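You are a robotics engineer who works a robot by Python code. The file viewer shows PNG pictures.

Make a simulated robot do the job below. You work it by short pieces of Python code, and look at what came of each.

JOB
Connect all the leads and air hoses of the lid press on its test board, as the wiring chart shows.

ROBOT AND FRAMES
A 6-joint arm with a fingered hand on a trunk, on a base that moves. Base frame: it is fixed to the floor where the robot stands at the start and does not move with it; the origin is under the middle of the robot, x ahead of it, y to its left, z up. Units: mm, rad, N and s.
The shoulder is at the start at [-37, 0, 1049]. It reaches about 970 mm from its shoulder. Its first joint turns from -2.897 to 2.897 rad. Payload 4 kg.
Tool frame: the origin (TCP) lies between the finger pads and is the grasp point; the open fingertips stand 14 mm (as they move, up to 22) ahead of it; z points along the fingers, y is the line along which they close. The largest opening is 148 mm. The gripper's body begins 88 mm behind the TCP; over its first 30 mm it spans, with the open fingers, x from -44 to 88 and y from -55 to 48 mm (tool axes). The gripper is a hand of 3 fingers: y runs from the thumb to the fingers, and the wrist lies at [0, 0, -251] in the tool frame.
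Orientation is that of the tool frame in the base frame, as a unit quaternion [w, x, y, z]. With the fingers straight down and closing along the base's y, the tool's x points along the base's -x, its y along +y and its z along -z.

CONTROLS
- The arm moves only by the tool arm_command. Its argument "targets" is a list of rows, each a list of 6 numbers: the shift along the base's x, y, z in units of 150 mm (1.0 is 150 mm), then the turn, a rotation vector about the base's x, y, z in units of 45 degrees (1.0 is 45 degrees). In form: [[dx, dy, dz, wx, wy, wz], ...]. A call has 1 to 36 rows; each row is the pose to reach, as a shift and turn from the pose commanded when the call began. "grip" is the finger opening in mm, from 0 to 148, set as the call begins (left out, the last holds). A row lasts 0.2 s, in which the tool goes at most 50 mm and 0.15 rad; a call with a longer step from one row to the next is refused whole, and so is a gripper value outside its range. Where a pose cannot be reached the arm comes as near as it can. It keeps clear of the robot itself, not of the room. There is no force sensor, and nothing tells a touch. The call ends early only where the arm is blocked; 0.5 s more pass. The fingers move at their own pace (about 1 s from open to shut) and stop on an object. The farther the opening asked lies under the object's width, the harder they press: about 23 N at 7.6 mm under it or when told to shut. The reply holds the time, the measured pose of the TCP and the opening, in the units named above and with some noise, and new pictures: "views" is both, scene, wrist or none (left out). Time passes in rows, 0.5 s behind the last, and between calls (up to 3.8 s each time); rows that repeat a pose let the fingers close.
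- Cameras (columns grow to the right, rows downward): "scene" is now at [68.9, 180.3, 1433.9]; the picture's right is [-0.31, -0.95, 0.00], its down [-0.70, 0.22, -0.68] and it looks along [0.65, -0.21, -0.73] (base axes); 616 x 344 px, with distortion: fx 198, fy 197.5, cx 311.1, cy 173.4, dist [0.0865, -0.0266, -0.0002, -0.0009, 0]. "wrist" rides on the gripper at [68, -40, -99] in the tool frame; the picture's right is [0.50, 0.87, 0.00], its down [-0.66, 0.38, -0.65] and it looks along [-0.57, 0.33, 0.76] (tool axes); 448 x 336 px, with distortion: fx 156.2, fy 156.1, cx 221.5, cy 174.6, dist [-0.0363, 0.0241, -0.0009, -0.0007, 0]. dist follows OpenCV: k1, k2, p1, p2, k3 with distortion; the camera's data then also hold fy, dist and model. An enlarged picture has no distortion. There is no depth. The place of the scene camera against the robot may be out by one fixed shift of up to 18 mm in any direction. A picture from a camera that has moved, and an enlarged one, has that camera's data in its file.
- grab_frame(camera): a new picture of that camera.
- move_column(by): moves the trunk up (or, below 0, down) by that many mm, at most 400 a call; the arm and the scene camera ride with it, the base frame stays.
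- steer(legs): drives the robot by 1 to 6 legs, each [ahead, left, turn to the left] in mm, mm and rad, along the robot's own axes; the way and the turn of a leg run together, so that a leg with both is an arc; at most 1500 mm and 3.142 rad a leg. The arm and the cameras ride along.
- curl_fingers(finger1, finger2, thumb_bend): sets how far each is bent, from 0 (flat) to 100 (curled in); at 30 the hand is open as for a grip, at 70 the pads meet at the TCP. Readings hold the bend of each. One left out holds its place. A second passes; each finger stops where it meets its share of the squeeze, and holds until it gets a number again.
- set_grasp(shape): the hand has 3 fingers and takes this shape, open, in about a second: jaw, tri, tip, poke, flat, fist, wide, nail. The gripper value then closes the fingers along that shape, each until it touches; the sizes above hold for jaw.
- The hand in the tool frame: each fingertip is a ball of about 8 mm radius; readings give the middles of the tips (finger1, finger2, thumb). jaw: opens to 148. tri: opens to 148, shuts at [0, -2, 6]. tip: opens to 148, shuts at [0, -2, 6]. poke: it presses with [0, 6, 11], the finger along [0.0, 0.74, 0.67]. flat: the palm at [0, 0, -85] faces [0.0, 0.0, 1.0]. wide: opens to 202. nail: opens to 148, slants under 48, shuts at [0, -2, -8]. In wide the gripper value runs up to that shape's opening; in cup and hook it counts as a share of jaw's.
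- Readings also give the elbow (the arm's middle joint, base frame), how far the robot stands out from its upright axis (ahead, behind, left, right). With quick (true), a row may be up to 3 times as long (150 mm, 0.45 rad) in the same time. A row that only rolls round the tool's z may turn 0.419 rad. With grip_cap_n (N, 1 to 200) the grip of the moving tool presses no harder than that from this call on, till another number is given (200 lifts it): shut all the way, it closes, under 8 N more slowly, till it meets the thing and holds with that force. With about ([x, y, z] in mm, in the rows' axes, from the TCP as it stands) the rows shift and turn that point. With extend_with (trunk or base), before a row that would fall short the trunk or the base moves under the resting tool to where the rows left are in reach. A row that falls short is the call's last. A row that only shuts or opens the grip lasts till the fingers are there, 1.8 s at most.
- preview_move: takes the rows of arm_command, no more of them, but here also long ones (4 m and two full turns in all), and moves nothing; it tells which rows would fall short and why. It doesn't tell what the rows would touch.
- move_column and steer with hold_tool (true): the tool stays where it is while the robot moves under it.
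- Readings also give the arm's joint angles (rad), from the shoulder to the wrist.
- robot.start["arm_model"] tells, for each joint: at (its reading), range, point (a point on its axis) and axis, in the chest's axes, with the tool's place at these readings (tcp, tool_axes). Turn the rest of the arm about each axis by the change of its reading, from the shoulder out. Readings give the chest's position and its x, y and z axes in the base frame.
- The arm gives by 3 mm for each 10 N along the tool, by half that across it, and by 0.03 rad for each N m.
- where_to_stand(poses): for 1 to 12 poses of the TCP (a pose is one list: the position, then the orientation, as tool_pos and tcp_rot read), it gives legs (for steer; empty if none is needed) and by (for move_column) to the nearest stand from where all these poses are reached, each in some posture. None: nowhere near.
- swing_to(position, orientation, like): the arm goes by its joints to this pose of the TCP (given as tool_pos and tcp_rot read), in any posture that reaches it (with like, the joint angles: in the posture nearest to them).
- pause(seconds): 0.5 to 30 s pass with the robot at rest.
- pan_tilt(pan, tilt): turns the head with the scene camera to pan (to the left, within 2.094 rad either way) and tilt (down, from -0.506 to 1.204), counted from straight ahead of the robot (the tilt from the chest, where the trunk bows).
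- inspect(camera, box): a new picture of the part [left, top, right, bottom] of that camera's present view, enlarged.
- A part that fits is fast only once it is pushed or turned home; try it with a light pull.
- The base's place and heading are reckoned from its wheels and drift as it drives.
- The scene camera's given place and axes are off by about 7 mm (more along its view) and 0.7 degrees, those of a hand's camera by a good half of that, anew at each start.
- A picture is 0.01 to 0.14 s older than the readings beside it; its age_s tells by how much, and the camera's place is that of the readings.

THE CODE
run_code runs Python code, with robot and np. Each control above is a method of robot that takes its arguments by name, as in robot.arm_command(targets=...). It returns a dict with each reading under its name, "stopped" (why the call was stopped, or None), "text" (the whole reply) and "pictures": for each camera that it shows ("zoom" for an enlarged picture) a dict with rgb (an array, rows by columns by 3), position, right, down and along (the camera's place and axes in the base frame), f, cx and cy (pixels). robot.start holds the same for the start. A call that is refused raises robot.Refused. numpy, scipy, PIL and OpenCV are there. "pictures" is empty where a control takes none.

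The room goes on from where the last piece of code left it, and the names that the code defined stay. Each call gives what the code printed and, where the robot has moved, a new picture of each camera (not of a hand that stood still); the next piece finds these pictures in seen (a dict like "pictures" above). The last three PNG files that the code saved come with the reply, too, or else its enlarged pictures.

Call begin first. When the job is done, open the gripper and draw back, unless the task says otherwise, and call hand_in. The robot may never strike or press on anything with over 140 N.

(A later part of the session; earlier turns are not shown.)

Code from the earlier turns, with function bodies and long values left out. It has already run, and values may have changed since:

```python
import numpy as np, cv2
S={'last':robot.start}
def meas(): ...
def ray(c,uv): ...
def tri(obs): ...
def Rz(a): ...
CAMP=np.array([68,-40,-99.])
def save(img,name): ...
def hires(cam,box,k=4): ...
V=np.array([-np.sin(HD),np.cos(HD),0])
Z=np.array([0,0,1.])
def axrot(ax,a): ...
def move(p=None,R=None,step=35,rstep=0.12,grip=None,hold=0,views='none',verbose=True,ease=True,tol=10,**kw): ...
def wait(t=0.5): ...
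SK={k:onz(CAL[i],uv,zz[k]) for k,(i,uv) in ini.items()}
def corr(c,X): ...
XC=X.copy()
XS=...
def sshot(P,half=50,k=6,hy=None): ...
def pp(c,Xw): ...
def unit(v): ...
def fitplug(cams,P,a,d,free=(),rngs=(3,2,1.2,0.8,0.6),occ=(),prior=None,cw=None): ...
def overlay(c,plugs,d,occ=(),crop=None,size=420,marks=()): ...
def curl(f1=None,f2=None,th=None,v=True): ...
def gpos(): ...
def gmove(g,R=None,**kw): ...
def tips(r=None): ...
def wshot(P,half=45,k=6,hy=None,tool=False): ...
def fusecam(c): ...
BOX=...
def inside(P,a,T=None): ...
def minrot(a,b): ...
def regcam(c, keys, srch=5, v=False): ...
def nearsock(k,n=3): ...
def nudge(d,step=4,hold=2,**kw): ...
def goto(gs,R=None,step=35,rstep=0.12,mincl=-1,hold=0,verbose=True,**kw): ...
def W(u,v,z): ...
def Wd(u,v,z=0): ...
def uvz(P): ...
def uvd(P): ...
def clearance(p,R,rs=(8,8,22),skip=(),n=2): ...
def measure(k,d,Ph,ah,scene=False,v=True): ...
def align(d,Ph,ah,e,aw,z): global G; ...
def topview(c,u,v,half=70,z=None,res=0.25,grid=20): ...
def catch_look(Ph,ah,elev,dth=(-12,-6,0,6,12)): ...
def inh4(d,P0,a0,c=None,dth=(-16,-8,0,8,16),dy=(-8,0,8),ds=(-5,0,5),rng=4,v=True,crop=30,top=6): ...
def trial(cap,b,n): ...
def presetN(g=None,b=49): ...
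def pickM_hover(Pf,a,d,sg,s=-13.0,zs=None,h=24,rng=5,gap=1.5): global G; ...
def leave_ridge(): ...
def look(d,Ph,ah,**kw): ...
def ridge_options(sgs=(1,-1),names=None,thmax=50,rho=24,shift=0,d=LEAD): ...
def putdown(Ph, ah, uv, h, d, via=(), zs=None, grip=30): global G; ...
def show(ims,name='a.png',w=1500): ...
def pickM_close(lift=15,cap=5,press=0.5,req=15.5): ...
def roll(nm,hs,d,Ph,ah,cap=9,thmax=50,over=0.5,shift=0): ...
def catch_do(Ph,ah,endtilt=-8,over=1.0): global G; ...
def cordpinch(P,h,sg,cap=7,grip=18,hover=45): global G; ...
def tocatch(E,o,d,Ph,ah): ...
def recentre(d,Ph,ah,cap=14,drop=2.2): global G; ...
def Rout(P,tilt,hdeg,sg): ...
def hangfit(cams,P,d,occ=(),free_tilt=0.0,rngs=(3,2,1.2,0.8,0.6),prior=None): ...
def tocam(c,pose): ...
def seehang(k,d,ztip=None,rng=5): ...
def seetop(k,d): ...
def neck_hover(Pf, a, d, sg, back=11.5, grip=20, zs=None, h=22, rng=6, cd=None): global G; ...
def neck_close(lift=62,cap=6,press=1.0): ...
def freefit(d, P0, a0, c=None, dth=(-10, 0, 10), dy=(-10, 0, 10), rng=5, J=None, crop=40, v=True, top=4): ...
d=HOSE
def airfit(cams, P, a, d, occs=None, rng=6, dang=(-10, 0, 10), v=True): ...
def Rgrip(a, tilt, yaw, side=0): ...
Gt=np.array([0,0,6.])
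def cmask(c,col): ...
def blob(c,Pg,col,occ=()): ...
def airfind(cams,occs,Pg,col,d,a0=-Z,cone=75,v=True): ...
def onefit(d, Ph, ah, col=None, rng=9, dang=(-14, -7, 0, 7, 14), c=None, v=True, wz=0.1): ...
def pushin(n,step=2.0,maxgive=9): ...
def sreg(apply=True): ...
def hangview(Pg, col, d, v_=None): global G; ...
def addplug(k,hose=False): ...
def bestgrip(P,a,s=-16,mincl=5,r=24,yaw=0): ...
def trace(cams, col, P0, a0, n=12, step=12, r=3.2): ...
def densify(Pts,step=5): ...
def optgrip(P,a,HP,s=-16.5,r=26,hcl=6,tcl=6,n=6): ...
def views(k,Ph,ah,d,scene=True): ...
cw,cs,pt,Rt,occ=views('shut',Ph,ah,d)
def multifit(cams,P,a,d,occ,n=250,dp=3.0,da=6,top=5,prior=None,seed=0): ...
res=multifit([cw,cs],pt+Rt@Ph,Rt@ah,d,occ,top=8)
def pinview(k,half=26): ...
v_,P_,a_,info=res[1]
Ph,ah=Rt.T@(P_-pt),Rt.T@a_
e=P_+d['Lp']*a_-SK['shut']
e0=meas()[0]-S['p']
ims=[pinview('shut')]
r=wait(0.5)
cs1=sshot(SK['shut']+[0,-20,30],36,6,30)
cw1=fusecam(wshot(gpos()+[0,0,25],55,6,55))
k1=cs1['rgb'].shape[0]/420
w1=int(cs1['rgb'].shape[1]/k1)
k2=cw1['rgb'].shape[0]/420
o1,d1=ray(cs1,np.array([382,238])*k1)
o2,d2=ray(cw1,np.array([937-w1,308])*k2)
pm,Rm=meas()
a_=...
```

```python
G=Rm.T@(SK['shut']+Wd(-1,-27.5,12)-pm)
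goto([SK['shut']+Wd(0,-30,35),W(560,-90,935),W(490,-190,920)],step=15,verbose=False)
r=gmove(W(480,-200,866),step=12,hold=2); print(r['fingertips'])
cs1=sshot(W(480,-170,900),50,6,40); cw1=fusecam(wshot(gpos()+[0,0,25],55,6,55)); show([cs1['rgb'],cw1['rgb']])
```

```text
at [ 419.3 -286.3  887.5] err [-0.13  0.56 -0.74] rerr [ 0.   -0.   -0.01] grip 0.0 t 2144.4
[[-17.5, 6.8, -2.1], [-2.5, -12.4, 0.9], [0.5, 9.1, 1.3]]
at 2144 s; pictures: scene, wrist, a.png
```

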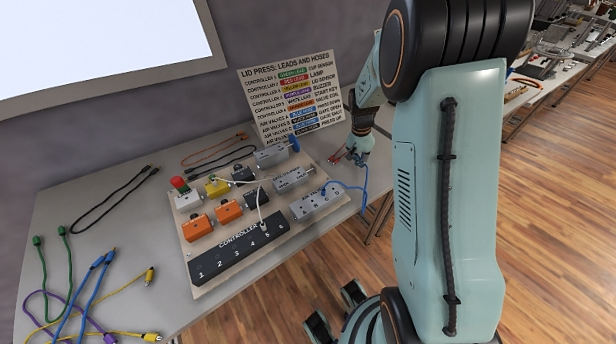

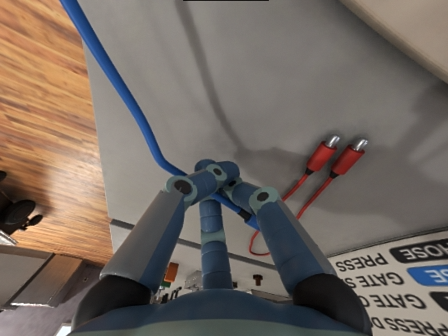

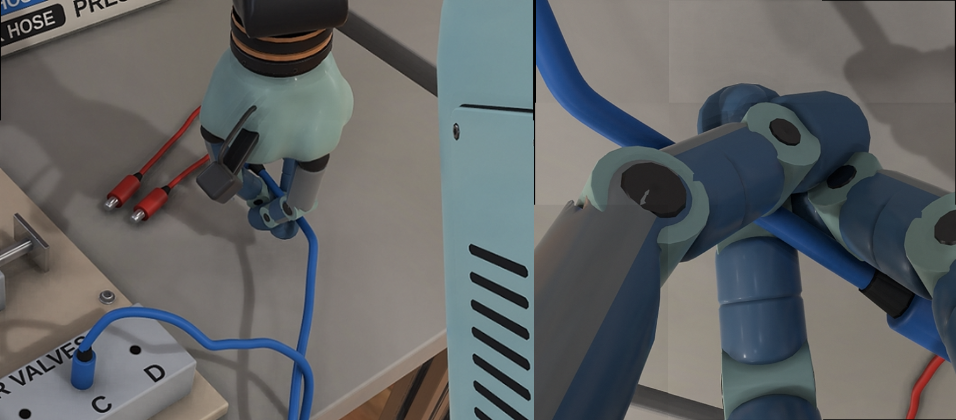

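```python
G=Gt.copy()
goto([W(470,-200,905),W(330,-190,900),W(240,-180,880)],step=20,verbose=False)
print(uvd(S['R']@CAMP))
goto([W(255,-160,760),W(275,-120,690)],axrot(V,np.radians(-15))@S['R'],step=20,hold=2,mincl=5); print(uvd(S['R'][:,2]))
cs1=sshot(W(320,-100,740),55,4,45); show([cs1['rgb']])
```

```text
[-26.67  79.82  94.56]
Traceback (most recent call last):
  File "code292", line 4, in <module>
    goto([W(255,-160,760),W(275,-120,690)],axrot(V,np.radians(-15))@S['R'],step=20,hold=2,mincl=5); print(uvd(S['R'][:,2]))
    ~~~~^^^^^^^^^^^^^^^^^^^^^^^^^^^^^^^^^^^^^^^^^^^^^^^^^^^^^^^^^^^^^^^^^^^^^^^^^^^^^^^^^^^^^^^^^^
  File "code89", line 56, in goto
    dense,worst,cl=plango(gs,R); assert cl[0]>=mincl,('clearance',cl)
                   ~~~~~~^^^^^^
  File "code89", line 41, in plango
    assert e<2e-3 and m>0.03,('unreachable',q1,e,m)
           ^^^^^^^^^^^^^^^^^
AssertionError: ('unreachable', array([0.88, 0.67, 0.  , 2.58, 2.63, 0.46, 2.87]), np.float64(1.802969732662862e-15), np.float64(-0.009737318099024783))
at 2148 s; pictures: scene, wrist
```

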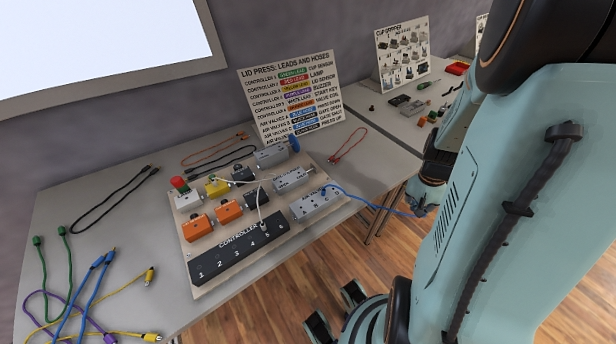

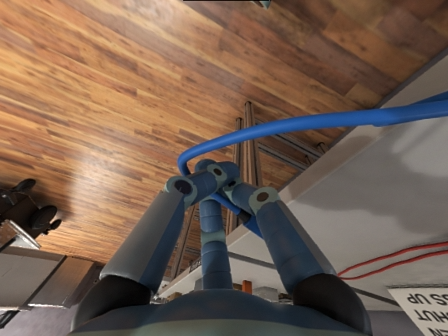

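```python
print(S['last']['joint angles'])
goto([W(240,-185,880)],Rz(np.radians(130))@S['R'],step=20,verbose=True)
goto([W(255,-175,760),W(275,-150,690)],step=20,hold=2,mincl=3)
cs1=sshot(W(320,-100,740),55,4,45); cw1=robot.grab_frame(camera='wrist')['pictures']['wrist']; show([cs1['rgb'],cw1['rgb']])
```

```text
[1.005, 0.086, 0.0, 2.396, 0.089, 0.527, -0.983]
at [ 240. -185.  880.] err [-0.21  1.   -0.16] grip 0.0 q [1.19 0.12 0.   2.4  0.52 0.58 2.48]
at [ 275. -150.  690.] err [-0.53  2.8   2.24] grip 0.0 q [0.94 0.66 0.   2.43 2.02 0.27 1.15]
at 2160 s; pictures: scene, wrist, a.png
```

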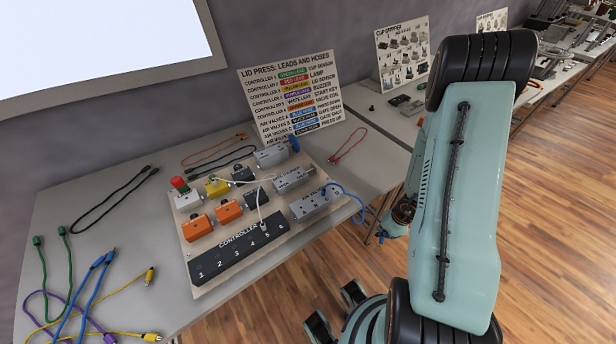

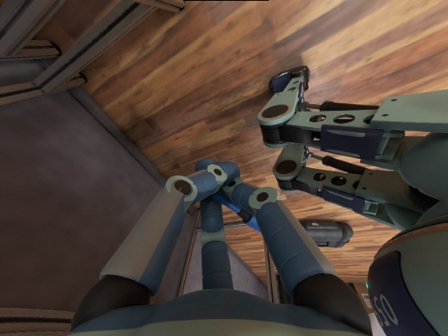

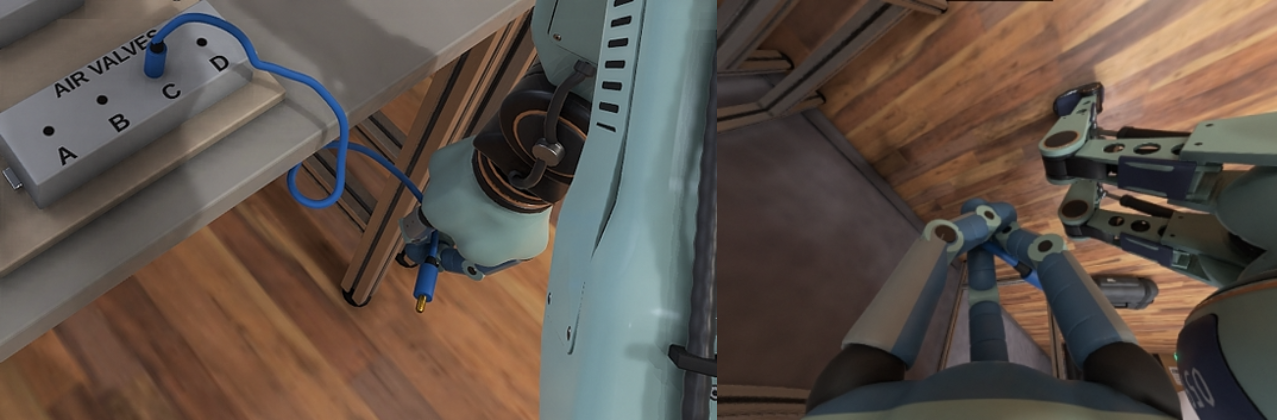

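```python
r=move(grip=60,hold=5,verbose=False); print(r['fingertips'])
goto([W(255,-200,740),W(245,-240,780)],step=20,hold=2)
wait(2); cs1=sshot(W(340,-60,700),55,4,45); show([cs1['rgb']])
for gq in (8,4,2):
    r=move(grip=20,hold=2,verbose=False); r=move(grip=gq,hold=5,verbose=False); print(gq,r['fingertips'],r['bend'],r['grip_width'])
r=move(grip=42,hold=2,verbose=False)
```

```text
[[33.1, 17.8, 5.7], [-32.8, 18.5, 6.3], [-0.4, -37.9, 6.8]]
at [ 245. -240.  780.] err [0.08 1.17 0.04] grip 60.7 q [1.18 0.47 0.   2.27 0.78 0.4  2.19]
8 [[10.2, 5.4, 6.5], [-11.5, 6.3, 6.1], [-0.3, -11.9, 6.2]] [68.0, 67.0, 68.0] 8.6
4 [[8.2, 2.2, 4.2], [-7.9, 2.3, 4.2], [0.4, -6.2, 3.1]] [71.0, 71.0, 69.0] 7.3
2 [[5.0, 1.6, 8.0], [-7.3, 2.8, 7.5], [-0.1, -2.3, 5.8]] [70.0, 70.0, 70.0] 0.0
at 2180 s; pictures: scene, wrist, a.png
```

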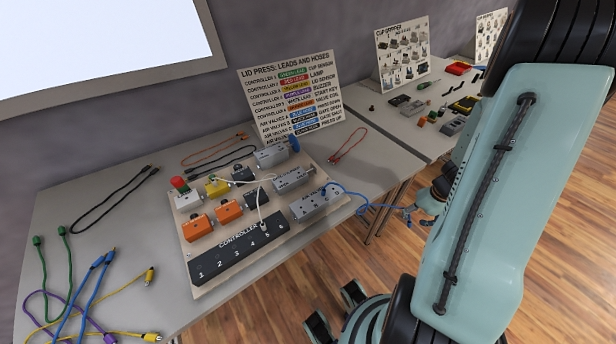

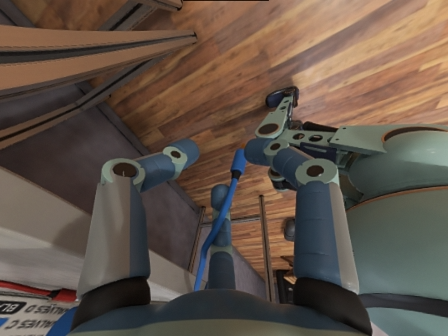

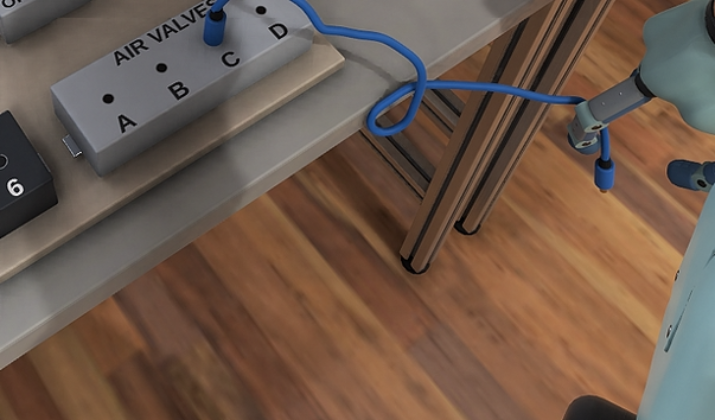

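```python
for gq in (7,6,5):
    r=move(grip=16,hold=2,verbose=False); r=move(grip=gq,hold=6,verbose=False); print(gq,r['fingertips'],r['bend'],r['grip_width'])
r=move(grip=24,hold=2,verbose=False)
for b in (68,68.5,69):
    r=curl(b,b,b); 
r=move(grip=42,hold=3,verbose=False)
pm,Rm=meas(); Pg=pm+Rm@np.array([0,15,35.])
c1=fusecam(wshot(Pg,50,6,55)); cs1=sshot(Pg,30,6,24); show([c1['rgb'],cs1['rgb']])
P,a,im=airfind([c1,cs1],[(),()],Pg,'blue',d); print(Rm.T@(P-pm),Rm.T@a); save(im,'b.png')
```

```text
7 [[10.0, 5.8, 6.0], [-10.7, 5.6, 7.2], [0.0, -12.7, 6.1]] [69.0, 67.0, 68.0] 6.9
6 [[8.7, 4.6, 5.6], [-10.4, 5.1, 6.6], [0.4, -11.5, 5.4]] [68.0, 68.0, 69.0] 5.8
5 [[8.5, 4.5, 5.6], [-8.5, 5.8, 5.2], [0.0, -11.7, 5.0]] [69.0, 68.0, 69.0] 5.3
curl 68 68 68 -> [68.0, 68.0, 68.0] [[11.3, 6.4, 5.9], [-11.0, 6.2, 5.7], [-0.2, -12.8, 6.6]] 5.8 None
curl 68.5 68.5 68.5 -> [68.0, 68.0, 68.0] [[10.1, 6.5, 6.0], [-11.0, 6.2, 5.7], [-0.2, -12.8, 6.6]] 5.8 None
curl 69 69 69 -> [69.0, 69.0, 69.0] [[8.6, 5.7, 5.9], [-9.7, 5.7, 5.8], [0.1, -10.0, 5.1]] 2.3 None
blobs [6.5, 8.0] [ 239.49 -210.95  751.93] [0.15, 0.15]
air [ 236.73 -212.77  742.7 ] [-0.22 -0.07 -0.97] pitch 77 [0.94, 0.94] [(70, 55), (75, 54)]
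[-4.77 28.04 42.2 ] [0.31 0.13 0.94]
at 2196 s; pictures: scene, wrist, a.png, b.png
```

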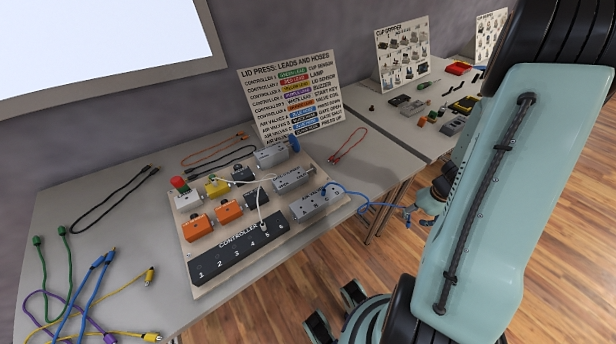

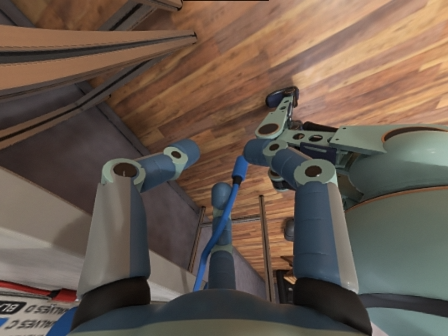

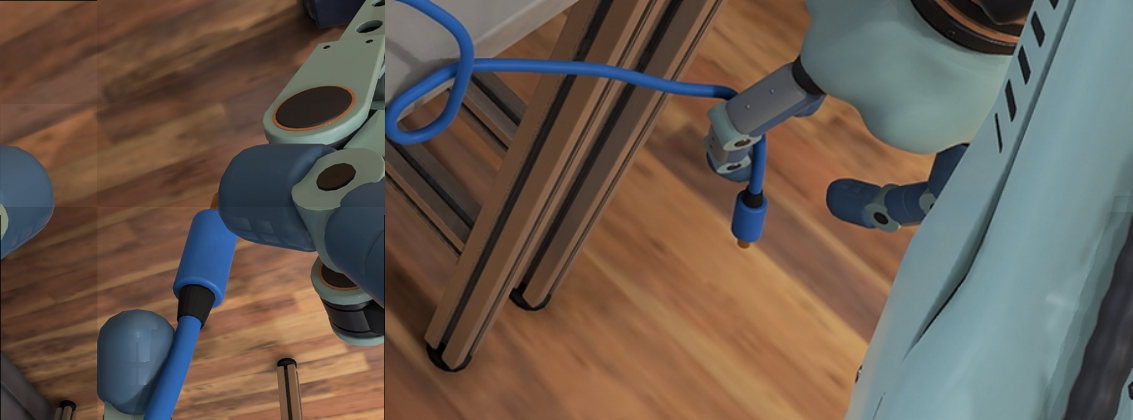

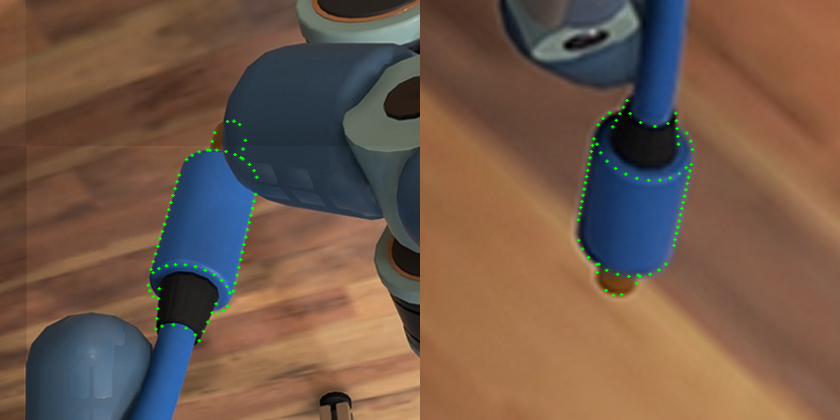

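```python
goto([W(250,-200,700)],step=20,verbose=True,mincl=3)
print(clearance(S['p'],S['R'],(75,75,75)))
r=move(grip=130,hold=5,verbose=False)
goto([W(240,-240,720)],step=20,hold=2); wait(2.5)
cs1=sshot(W(340,-60,690),55,4,45); show([cs1['rgb']])
```

```text
at [ 250. -200.  700.] err [ 2.22  0.84 -0.66] grip 42.3 q [1.08 0.67 0.   2.34 1.57 0.26 1.46]
[(58.1, 'table', 'f3'), (63.2, 'legR', 'f3')]
at [ 240. -240.  720.] err [-0.28 -0.3   0.54] grip 128.6 q [1.17 0.64 0.   2.25 1.11 0.3  1.85]
at 2205 s; pictures: scene, wrist, a.png
```

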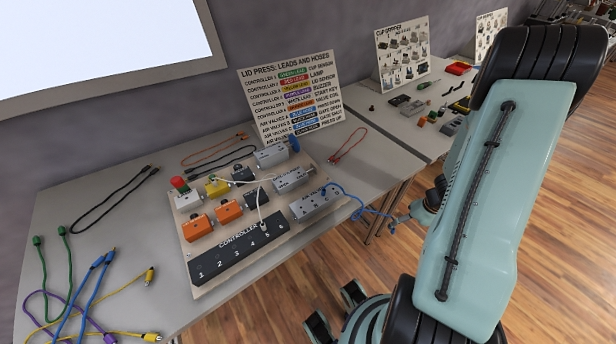

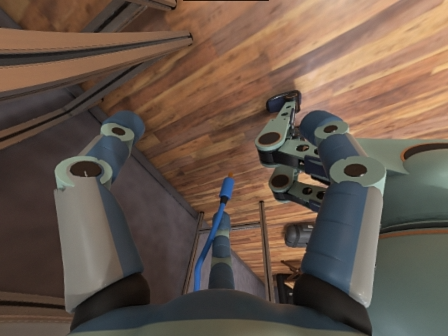

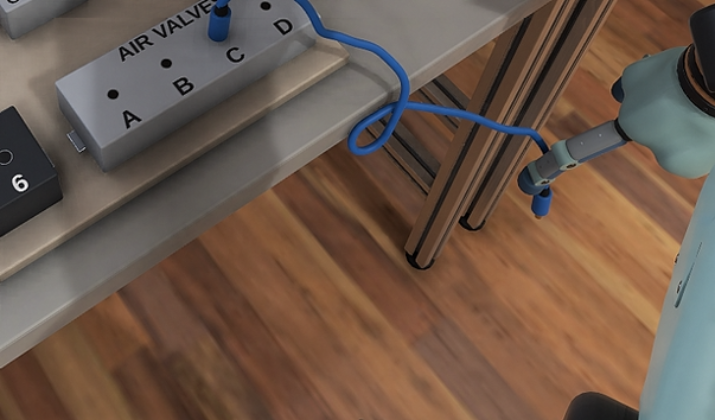

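```python
pm,Rm=meas(); print([uvz(t).round(0) for t in tips()])
z1=hires('wrist',[170,170,270,310],4); cs1=sshot(tips()[1]+[0,0,10],28,6,22); show([z1['rgb'],cs1['rgb']])
```

```text
[array([ 167., -246.,  712.]), array([ 270., -174.,  723.]), array([ 281., -300.,  725.])]
at 2205 s; pictures: a.png
```

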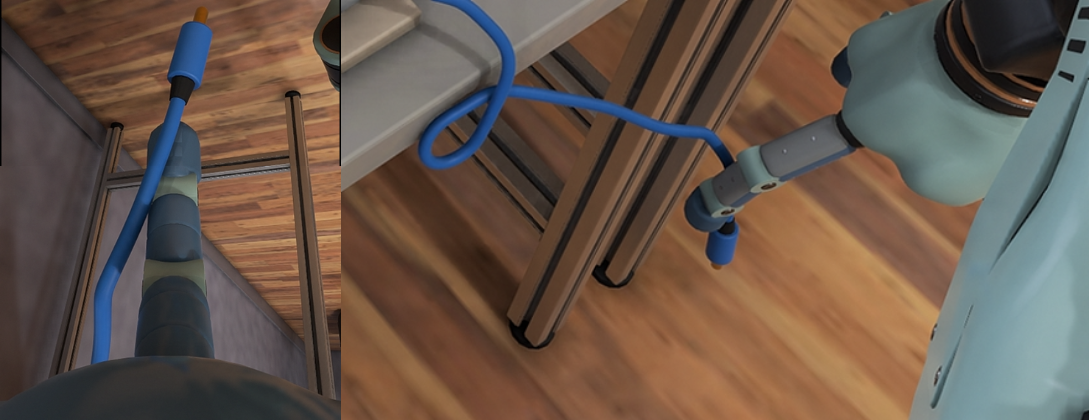

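```python
goto([W(245,-180,705),W(245,-160,715),W(235,-165,770),W(225,-185,800)],step=12,hold=2); wait(2.5)
cs1=sshot(W(330,-60,690),55,4,45); cw1=robot.grab_frame(camera='wrist')['pictures']['wrist']; show([cs1['rgb']])
```

```text
at [ 225. -185.  800.] err [1.5  1.4  0.54] grip 128.6 q [1.18 0.34 0.   2.45 0.87 0.36 2.09]
at 2212 s; pictures: scene, wrist, a.png
```

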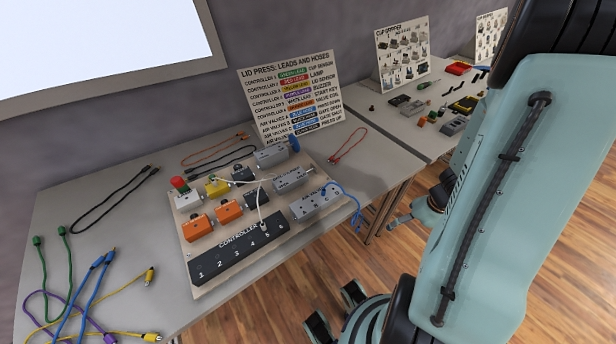

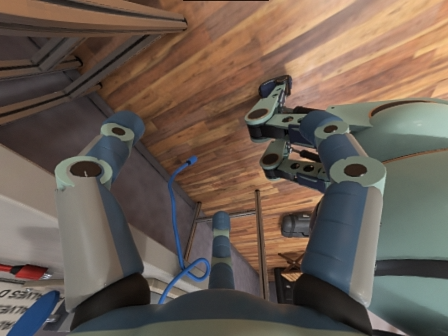

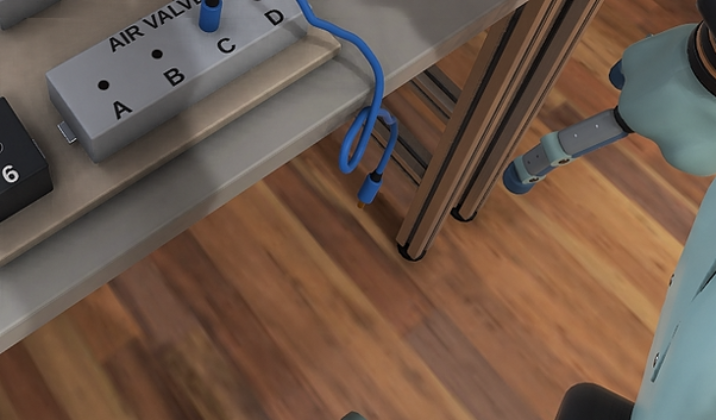

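```python
cA=corr(robot.grab_frame(camera='scene')['pictures']['scene'],XS); cB=fusecam(corr(robot.grab_frame(camera='wrist')['pictures']['wrist'],XC))
Pg,e=tri([(cA,(358,230)),(cB,(192,161))]); print(uvz(Pg),e)
c1=fusecam(corr(hires('wrist',[150,140,230,300],5),XC)); cs1=sshot(Pg+[0,0,70],30,6,26)
P,a,im=airfind([c1,cs1],[(),()],Pg,'blue',d); 
HP=trace([c1,cs1],'blue',P-35*a,-a,n=14)
def drawpts(c,Pts,col=(255,0,255)):
    im=c['rgb'].copy()
    for q in pp(c,np.array(Pts)): cv2.circle(im,(int(q[0]),int(q[1])),2,col,-1)
    return im
show([im,drawpts(c1,HP),drawpts(cs1,HP)])
g,out=optgrip(P,a,HP)
```

```text
[ 353.14 -102.61  641.25] [0.65, 0.65]
blobs [6.3, 7.0] [ 355.53 -101.46  633.86] [1.42, 1.42]
air [354.3  -98.21 626.09] [-0.08  0.35 -0.93] pitch 69 [0.9, 0.9] [(75, 61), (77, 57)]
[ 359. -114.  670.] 5.2 | [ 361. -118.  681.] 5.3 | [ 363. -122.  692.] 5.3 | [ 364. -123.  704.] 5.0 | [ 366. -122.  716.] 4.9 | [ 364. -117.  727.] 0.3 | [ 361. -111.  737.] 1.4 | [ 358. -106.  747.] 1.7 | [ 355. -101.  758.] -0.2 | [352. -95. 768.] -2.2 | [358. -91. 777.] 0.0 | [362. -81. 782.] 5.3 | [364. -71. 789.] 6.4 | [361. -65. 799.] 6.0 | 
0 th 60 (np.int64(340), -135, 14.2, (10.0, 'table', 'body'), 165) [ 0.4   0.46 -0.79] [1.   0.98 0.   2.1  1.38 0.79 1.64]
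1 th 60 (np.int64(340), -15, 14.2, (10.0, 'table', 'body'), 45) [ 0.4   0.46 -0.79] [ 1.    0.98  0.    2.1   1.38  0.79 -2.55]
2 th 60 (np.int64(340), -150, 13.5, (10.0, 'table', 'body'), -180) [ 0.4   0.46 -0.79] [1.   0.98 0.   2.1  1.38 0.79 1.37]
3 th 60 (np.int64(340), -30, 13.5, (10.0, 'table', 'body'), 60) [ 0.4   0.46 -0.79] [ 1.    0.98  0.    2.1   1.38  0.79 -2.82]
4 th 60 (np.int64(0), -135, 12.5, (11.2, 'table', 'body'), -176) [ 0.43  0.3  -0.85] [0.95 0.93 0.   2.24 1.74 0.71 1.27]
5 th 60 (np.int64(340), -165, 11.6, (8.4, 'table', 'body'), -165) [ 0.4   0.46 -0.79] [1.   0.98 0.   2.1  1.38 0.79 1.11]
at 2212 s; pictures: a.png
```

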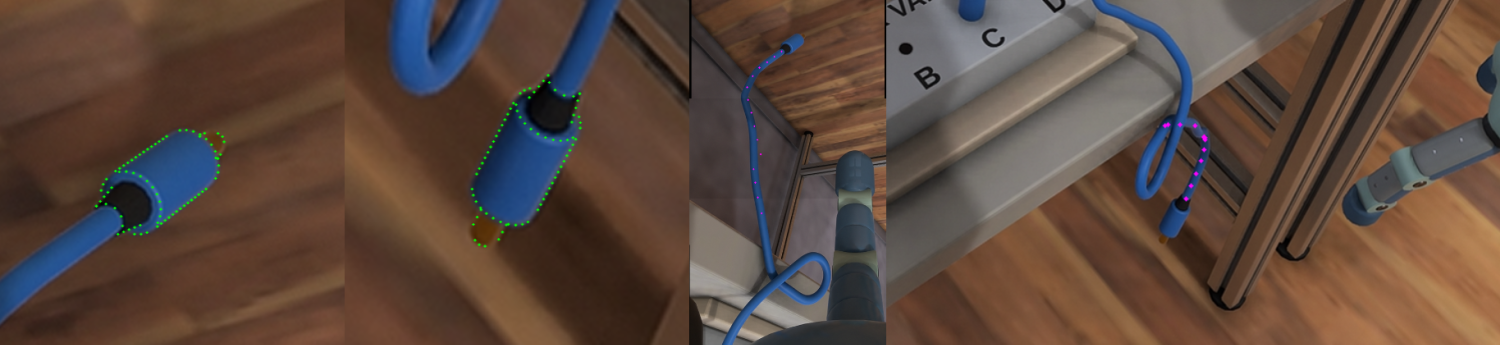

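```python
cw0=fusecam(corr(hires('wrist',[0,180,220,336],3),XC))
ims=[]
for c in (cs1,cw0):
    im=c['rgb'].copy()
    for z,col in ((851,(255,0,255)),(825,(0,255,0)),(800,(255,255,0)),(775,(255,0,0))):
        Q=np.array([W(352,v_,z) for v_ in range(-330,100,12)]); Q=Q[(Q-c['position'])@c['along']>20]
        for q in pp(c,Q):
            if abs(q).max()<5000: cv2.circle(im,(int(q[0]),int(q[1])),2,col,-1)
    ims.append(im)
show(ims)
```

```text
at 2212 s; pictures: a.png
```

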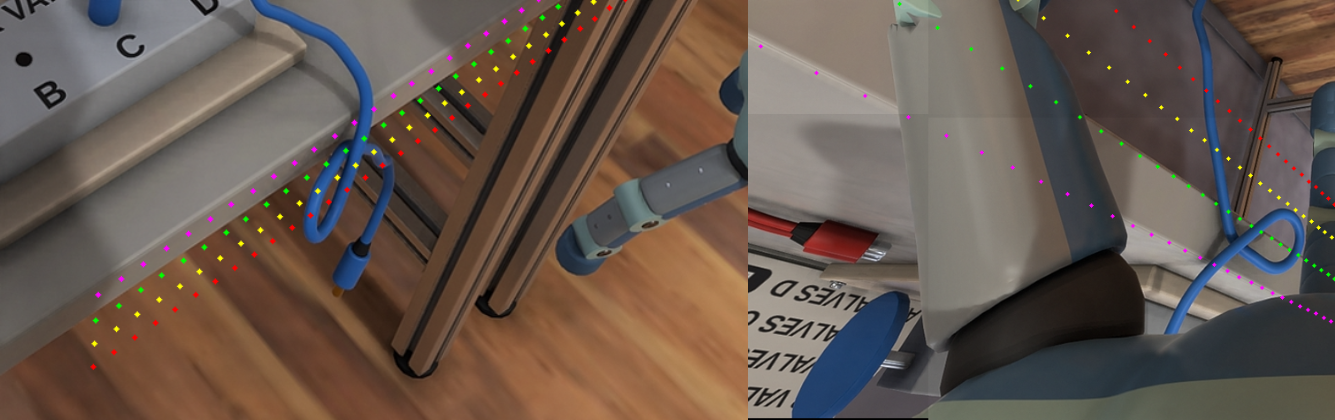

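```python
BOX['table']=(352,1020,-410,785,851.0,821.0); BOX['apron']=(385,1000,-380,760,830.,760.)
g,out=optgrip(P,a,HP,hcl=6,tcl=6,n=8); print(S['last']['joint angles'])
```

```text
0 th 68 (np.int64(340), -165, 13.4, (7.3, 'legR', 'cam'), -168) [ 0.28  0.44 -0.85] [0.93 0.93 0.   2.09 1.26 0.69 1.27]
1 th 68 (np.int64(340), -150, 13.1, (10.3, 'table', 'wrist'), 177) [ 0.28  0.44 -0.85] [0.93 0.93 0.   2.09 1.26 0.69 1.54]
2 th 68 (np.int64(340), -30, 13.1, (10.3, 'table', 'wrist'), 57) [ 0.28  0.44 -0.85] [ 0.93  0.93  0.    2.09  1.26  0.69 -2.65]
3 th 68 (np.int64(0), -165, 10.9, (11.2, 'apron', 'body'), -151) [ 0.3   0.32 -0.9 ] [0.9  0.89 0.   2.19 1.53 0.59 1.01]
4 th 64 (np.int64(320), -45, 14.7, (7.3, 'table', 'wrist'), 63) [ 0.27  0.57 -0.77] [ 0.97  1.01  0.    1.96  1.06  0.85 -2.72]
5 th 64 (np.int64(320), -150, 14.2, (7.3, 'table', 'wrist'), 168) [ 0.27  0.57 -0.77] [0.97 1.01 0.   1.96 1.06 0.85 1.73]
6 th 64 (np.int64(320), -30, 14.2, (7.3, 'table', 'wrist'), 48) [ 0.27  0.57 -0.77] [ 0.97  1.01  0.    1.96  1.06  0.85 -2.46]
7 th 64 (np.int64(340), -150, 14.1, (25.5, 'apron', 'body'), 179) [ 0.34  0.45 -0.83] [0.96 0.96 0.   2.1  1.33 0.74 1.45]
[1.183, 0.339, 0.0, 2.452, 0.873, 0.363, 2.089]
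at 2212 s; pictures: none, as the robot has not moved
```

```python
def approach(g,Rg,gap=210,off=45,via=()):
    global G
    G=Gt.copy(); gd=Rg@np.array([np.cos(np.radians(gap)),np.sin(np.radians(gap)),0])
    goto(list(via)+[g-gd*off],Rg,step=22,verbose=False,mincl=2); e=meas()[0]-S['p']; gmove(g-e,step=8,hold=3,verbose=False)
move(grip=42,hold=3,verbose=False)
Rg=out[3][-1]; approach(g,Rg,via=[W(240,-170,720)])
pm,Rm=meas(); Ph,ah=Rm.T@(P-pm),Rm.T@a; print(Ph,ah)
Ph,ah,im=onefit(d,Ph,ah); show([im])
```

```text
[ 0.17  6.53 20.01] [0.08 0.37 0.93]
one [ 1.5  7.  22.5] [0.11 0.35 0.93] th 68 at tips: s -17.8 [-0.5  0.7] [(75, 64)] sc 8.1
at 2220 s; pictures: scene, wrist, a.png
```

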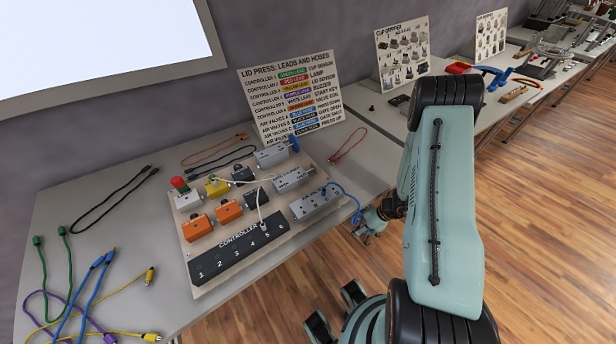

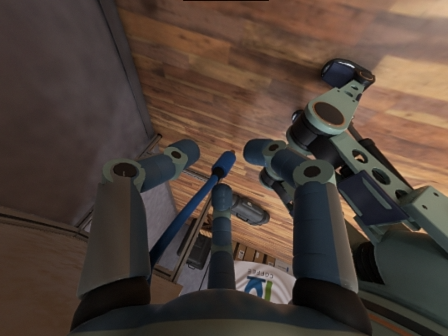

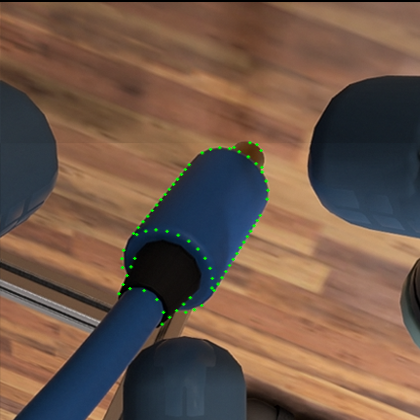

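```python
gmove(gpos()+S['R']@np.array([0,0.5,1.5]),step=5,hold=0,verbose=False)
r=move(grip=5,grip_cap_n=200,hold=7,verbose=False); print(r['fingertips'],r['grip_width'])
Ph,ah,im=onefit(d,np.array([1,3,22.]),unit(np.array([0.06,0.2,1])),rng=4,dang=(-7,0,7)); print(inside(Ph,ah))
r=wait(3); print(r['fingertips'],r['grip_width']); show([im])
```

```text
[[10.0, 6.1, 5.3], [-10.4, 6.3, 4.2], [0.7, -11.1, 4.0]] 14.5
one [-2.5  4.3 20.3] [0.05 0.16 0.99] th 80 at tips: s -14.5 [-3.2  1.9] [(32, 28)] sc 4.6
[4.49 9.55 3.45]
[[10.0, 6.1, 5.3], [-10.4, 6.3, 4.2], [0.7, -11.1, 4.0]] 13.9
at 2227 s; pictures: scene, wrist, a.png
```

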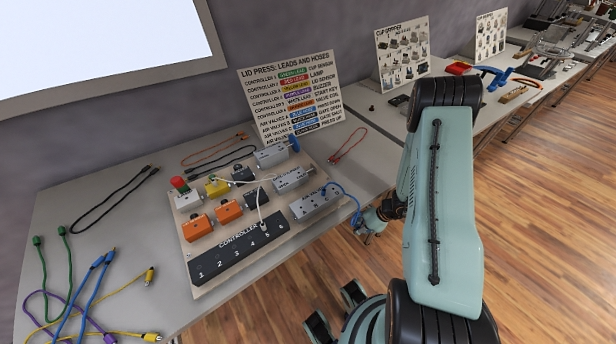

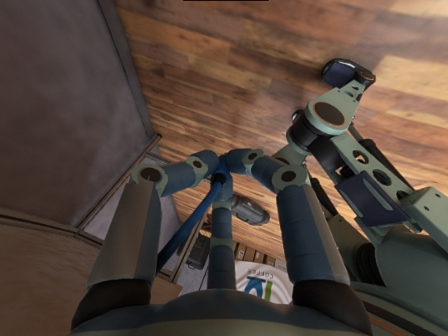

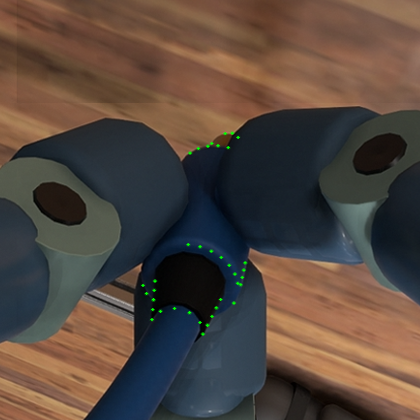

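```python
Ph=Ph-unit(Ph-CAMP)*2.5
Ri=minrot(S['R']@ah,-Z)@S['R']; print(uvd(-Ri[:,1]).round(2))
def Rthumb(Ri,dirn):
    t=uvd(-Ri[:,1]); return Rz(np.arctan2(dirn[1],dirn[0])-np.arctan2(t[1],t[0]))@Ri
G=Ph+d['Lp']*ah; u0,v0,z0=uvz(gpos())
gmove(W(305,v0-20,z0+10),step=15,verbose=False)
Rh=minrot(S['R'][:,2],unit(S['R'][:,2]-Z))@S['R']
goto([W(275,-160,700),W(272,-175,870)],Rh,step=25,verbose=True,mincl=5); print(S['last']['fingertips'])
goto([W(300,-190,920),W(380,-170,960),W(500,-110,985)],Rthumb(Ri,(-0.7,0.7)),step=25,verbose=True)
goto([SK['shut']+[0,0,60],SK['shut']+[0,0,9]],Rthumb(Ri,(-0.9,-0.45)),step=20,hold=2); print(S['last']['fingertips'])
Ph,ah,e,aw,im=measure('shut',d,Ph,ah,scene=True); show([im]); print(Ph,ah)
```

```text
[ 0.95 -0.28  0.16]
at [ 272. -175.  870.] err [2.57 0.3  1.17] grip 13.8 q [1.17 0.18 0.   2.24 0.52 0.82 1.89]
[[9.4, 5.7, 3.8], [-10.4, 6.3, 4.2], [0.7, -11.1, 4.0]]
at [ 500. -110.  985.] err [1.59 0.82 0.25] grip 13.8 q [0.51 0.27 0.   1.56 0.08 1.32 0.24]
at [563.14  39.83 909.22] err [ 0.72  0.39 -0.67] grip 13.9 q [ 0.07  0.33  0.    1.68 -0.13  1.07 -0.47]
[[9.7, 5.1, 4.0], [-9.9, 6.0, 4.2], [-0.1, -12.3, 4.2]]
wide ['open', 'D'] [-1.46  0.87 -0.01] max res 0.15
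   reg [] ['shut', 'open', 'D', array([-0. , -0.2, -0. ])] | TIP [-2.16  1.34 10.03] axis [-0.01 -0.01 -1.  ] [(35, 28), (40, 33)] vs hand [-1.78  0.5   1.37] give [ 0.72  0.39 -0.67]
[-0.05  1.97 17.01] [0.04 0.15 0.99]
at 2242 s; pictures: scene, wrist, a.png
```

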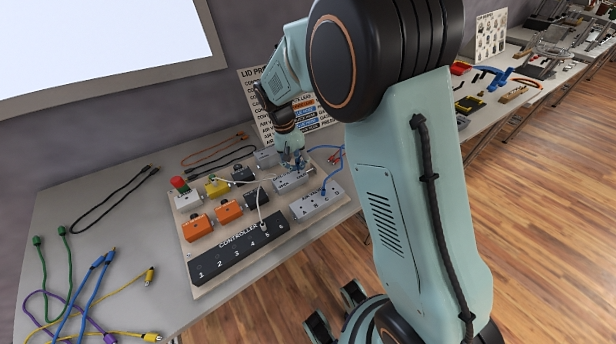

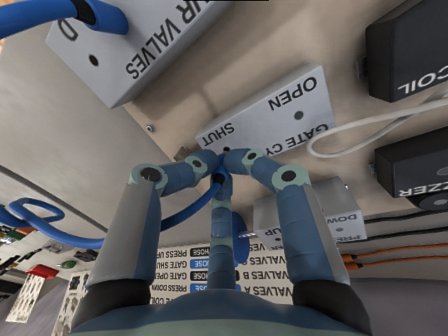

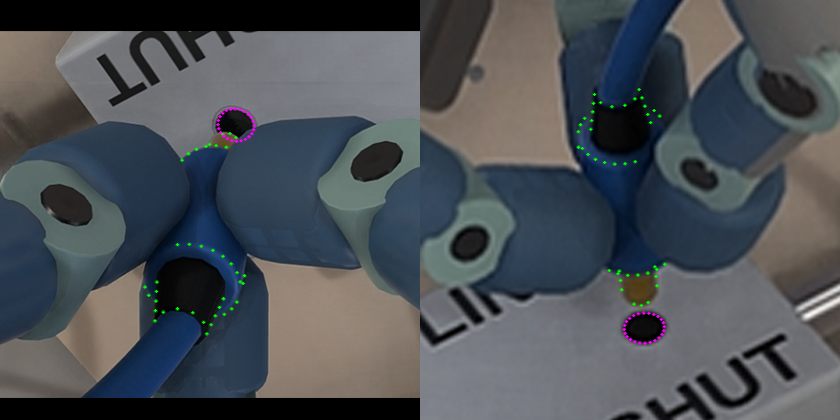

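```python
def insertplug(k,d,Ph,ah,e,aw):
    global e0,z0
    align(d,Ph,ah,e,aw,3.0)
    Ph,ah,e,aw,im=measure(k,d,Ph,ah,scene=True)
    if np.hypot(*e[:2])>1.6:
        align(d,Ph,ah,e,aw,3.0); Ph,ah,e,aw,im=measure(k,d,Ph,ah,scene=True)
    e0=meas()[0]-S['p']; z0=meas()[0][2]-e[2]
    gmove(gpos()-e*[1,1,0],step=3,hold=1,verbose=False)
    return Ph,ah,im
Ph,ah,im=insertplug('shut',d,Ph,ah,e,aw)
pushin(5,maxgive=3)
Ph2,ah2,e2,aw2,im2=measure('shut',d,Ph,ah,scene=True); show([im,im2])
```

```text
wide ['open', 'D', 'down'] [-2.21  0.96 -0.18] max res 0.51
   reg [] ['open', 'D', array([-0.1, -0.2,  0.2])] | TIP [-0.74  0.04  4.63] axis [ 0.01 -0.03 -1.  ] [(34, 26), (38, 27)] vs hand [-0.18 -0.28  0.62] give [0.89 0.34 0.33]
depth -2.4 give [ 0.6 -0.3 -0.2] [[9.7, 5.1, 4.0], [-9.9, 6.0, 4.2], [0.8, -11.4, 4.1]]
depth 0.7 give [-1.5  1.2 -1.3] [[9.7, 5.1, 4.0], [-9.9, 6.0, 4.2], [0.8, -11.4, 4.1]]
depth 1.7 give [-1.5  0.6 -0.3] [[9.7, 5.1, 4.0], [-9.9, 6.0, 4.2], [0.8, -11.4, 4.1]]
depth 2.8 give [ 0.2 -0.1  0.6] [[9.7, 5.1, 4.0], [-9.9, 6.0, 4.2], [0.8, -11.4, 4.1]]
depth 3.9 give [-0.2 -0.   1.5] [[9.7, 5.1, 4.0], [-9.9, 6.0, 4.2], [0.8, -11.4, 4.1]]
wide ['open', 'D', 'up', 'down'] [-2.05  1.3  -0.28] max res 0.71
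   reg [] ['open', 'D', array([-0.1, -0.2,  0.3])] | TIP [-0.18 -0.84 -4.14] axis [-0.04 -0.06 -1.  ] [(34, 25), (38, 21)] vs hand [-0.38 -0.7   0.15] give [0.69 0.37 1.83]
at 2253 s; pictures: scene, wrist, a.png
```

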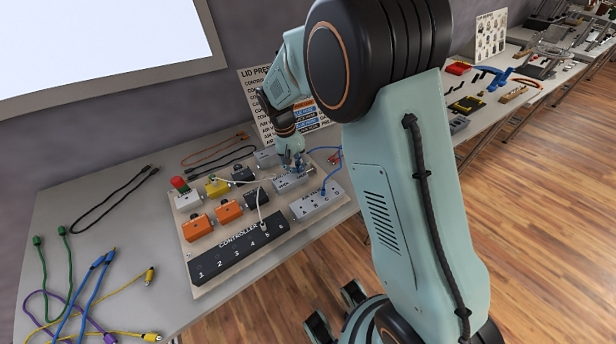

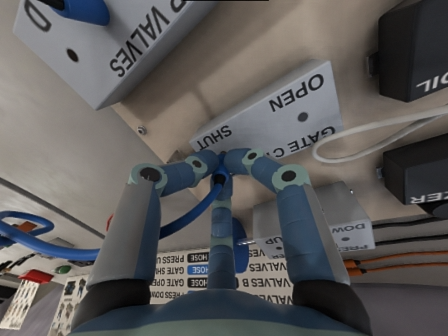

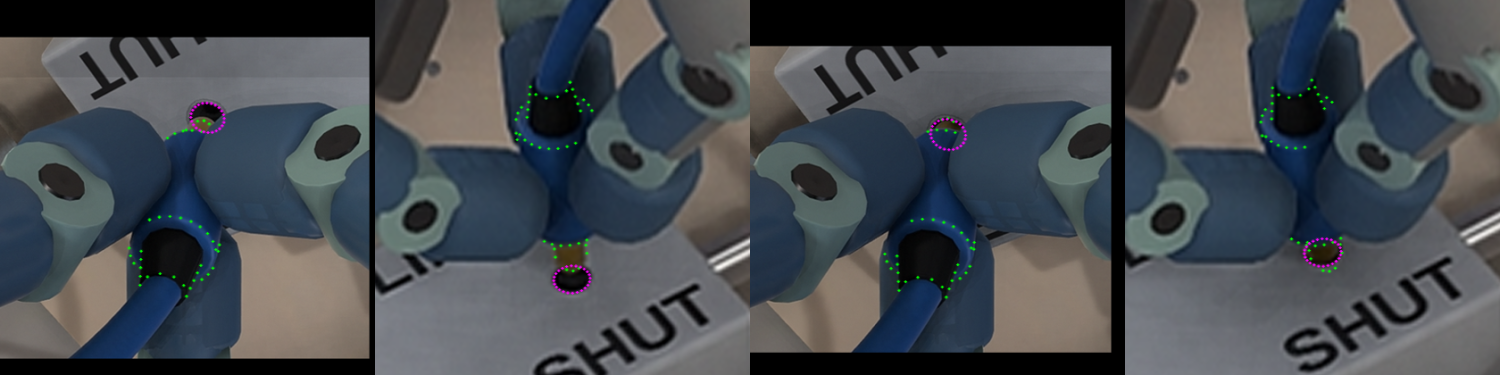

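```python
nudge(Wd(-0.8,-1.2,0),hold=1)
pushin(9,maxgive=6)
Ph2,ah2,e2,aw2,im2=measure('shut',d,Ph2,ah2,scene=True); show([im2]); print(Ph2,ah2)
```

```text
depth 6.5 give [-0.2 -0.5  0.9] [[9.7, 5.1, 4.0], [-9.9, 6.0, 4.2], [0.8, -11.4, 4.1]]
depth 6.9 give [-0.2 -0.5  2.5] [[9.7, 5.1, 4.0], [-9.9, 6.0, 4.2], [0.8, -11.4, 4.1]]
depth 8.3 give [0.6 0.1 3.1] [[9.7, 5.1, 4.0], [-9.9, 6.0, 4.2], [0.8, -11.4, 4.1]]
depth 9.9 give [ 0.5 -0.1  3.5] [[9.7, 5.1, 4.0], [-9.9, 6.0, 4.2], [-0.3, -11.3, 4.5]]
depth 10.3 give [0.8 0.3 5.1] [[9.7, 5.1, 4.0], [-9.9, 6.0, 4.2], [0.4, -12.3, 4.5]]
depth 12.3 give [0.1 1.  5.1] [[9.7, 5.1, 4.0], [-9.9, 6.0, 4.2], [0.4, -12.3, 4.5]]
depth 13.7 give [ 1.  -0.2  5.7] [[9.7, 5.1, 4.0], [-10.0, 4.9, 4.0], [0.4, -12.3, 4.5]]
depth 14.2 give [0.5 1.  7.2] [[9.9, 4.9, 3.3], [-10.0, 4.9, 4.0], [0.4, -12.3, 4.5]]
wide ['open', 'D', 'down'] [-1.67  1.79 -0.04] max res 0.57
   reg [] ['open', 'D', array([-0. , -0.2,  0.3])] | TIP [ -0.08  -0.6  -13.12] axis [ 0.01 -0.03 -1.  ] [(31, 27), (36, 22)] vs hand [0.28 0.62 1.27] give [1.66 1.13 7.53]
[-0.33  1.27 15.07] [0.01 0.15 0.99]
at 2266 s; pictures: scene, wrist, a.png
```

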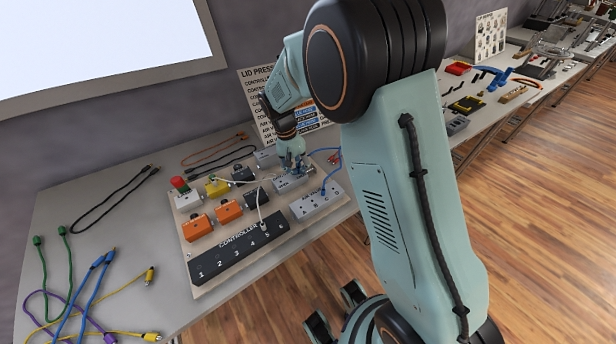

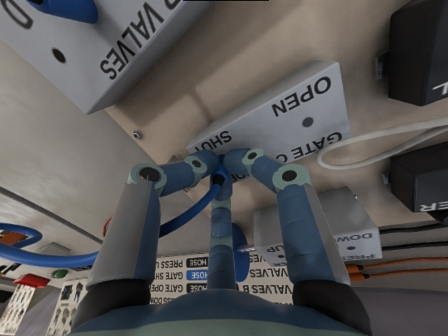

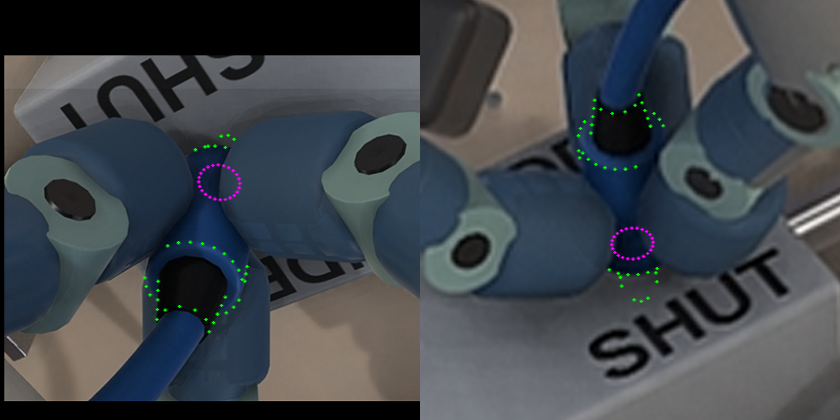

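```python
def seatcheck(k,d):
    cs1=sshot(SK[k]+[0,0,15],40,6,28); cs1,ii=regcam(cs1,[j for j in nearsock(k,5) if j!=k],srch=4); Pm=SK[k]+[0,0,0.5]
    P_,a_,_,info=fitplug([cs1],Pm,-Z,d,prior=lambda P_,a_:list((P_-Pm)[:2]*3)+list(a_[:2]*30),rngs=(3,2,1.2,0.8)); print('seat',k,'shoulder over top %.1f'%(P_-SK[k])[2],info,ii)
    return overlay(cs1,[(P_,a_)],d,crop=34)
def presspull(push=6.5,pull=2.5):
    zc=S['p'][2]; b=meas()[0]-S['p']; zb=meas()[0][2]
    for dz in (-push/2,-push/2,push,pull,-pull-push+1,push-1):
        r=nudge([0,0,dz],hold=1); print('cmd %.1f moved %.1f'%(S['p'][2]-zc,meas()[0][2]-zb),end=' | ')
    print(r['fingertips'])
def regrip(k,Ph,ah,s=19):
    global G
    # the plug stands in its socket: centre the upright hand on it
    G=Ph-s*ah; gv=meas()[0]-S['p']-e0; nudge(gv,hold=1); g=gpos(); move(grip=24,hold=2,verbose=False)
    G=Gt.copy(); gmove(g,minrot(S['R'][:,2],-Z)@S['R'],step=4,rstep=0.06,hold=2,verbose=False)
    r=move(grip=5,grip_cap_n=200,hold=5,verbose=False); print('regrip',r['fingertips'])
regrip('shut',Ph2,ah2); presspull()
move(grip=32,hold=3,verbose=False); addplug('shut'); show([seatcheck('shut',d),seatcheck('C',d)])
```

```text
regrip [[10.6, 5.0, 4.5], [-9.6, 7.0, 4.9], [-0.4, -13.0, 5.0]]
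cmd -3.2 moved -0.5 | cmd -6.5 moved -3.0 | cmd 0.0 moved -1.1 | cmd 2.5 moved 1.4 | cmd -5.5 moved -0.5 | cmd 0.0 moved 0.0 | [[9.9, 5.3, 4.9], [-10.5, 5.8, 5.6], [-0.5, -11.8, 5.1]]
seat shut shoulder over top 0.8 [(75, 45)] ['open', 'D', 'up', array([ 0.1, -0.3, -0. ])]
seat C shoulder over top 0.7 [(69, 59)] ['D', 'B', 'A', 'open', array([ 0.1, -0.2, -0.2])]
at 2284 s; pictures: scene, wrist, a.png
```

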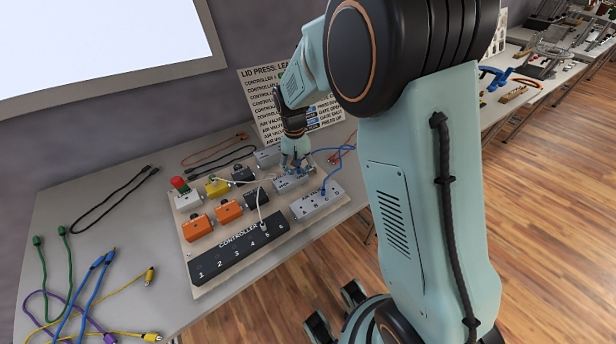

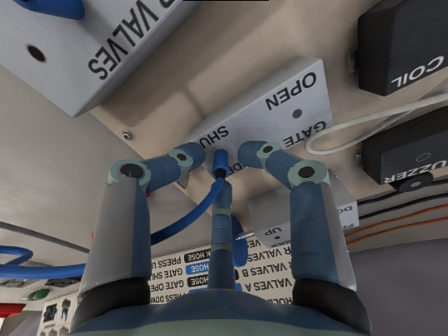

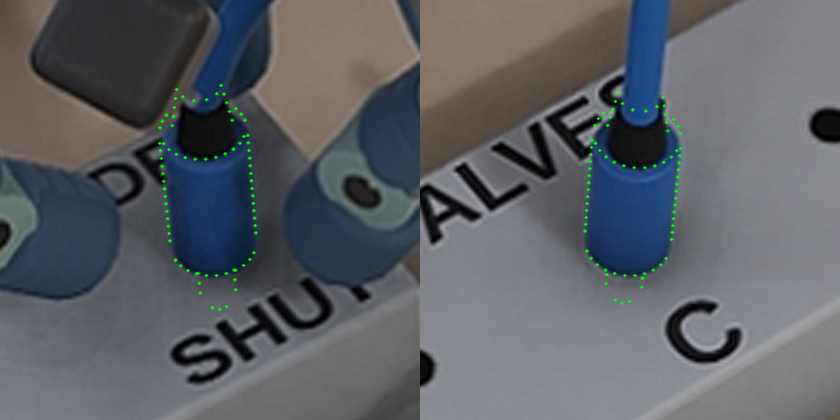

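```python
def retreat(gap=210,up=55,side=35):
    global G
    G=Gt.copy(); move(grip=50,hold=1,verbose=False); gd=S['R']@np.array([np.cos(np.radians(gap)),np.sin(np.radians(gap)),0]); gd[2]=0
    nudge([0,0,up],step=18,hold=0); nudge(-gd*side+[0,0,45],step=22,hold=0)
retreat()
print(uvz(gpos()))
goto([W(520,170,1030)],verbose=False)
cs1=sshot(W(520,-110,900),80,5,55); save(topview(cs1,540,-170,200,res=0.5,grid=50),'b.png'); show([cs1['rgb']])
```

```text
[ 565.45   73.66 1019.3 ]
at 2289 s; pictures: scene, wrist, b.png, a.png
```

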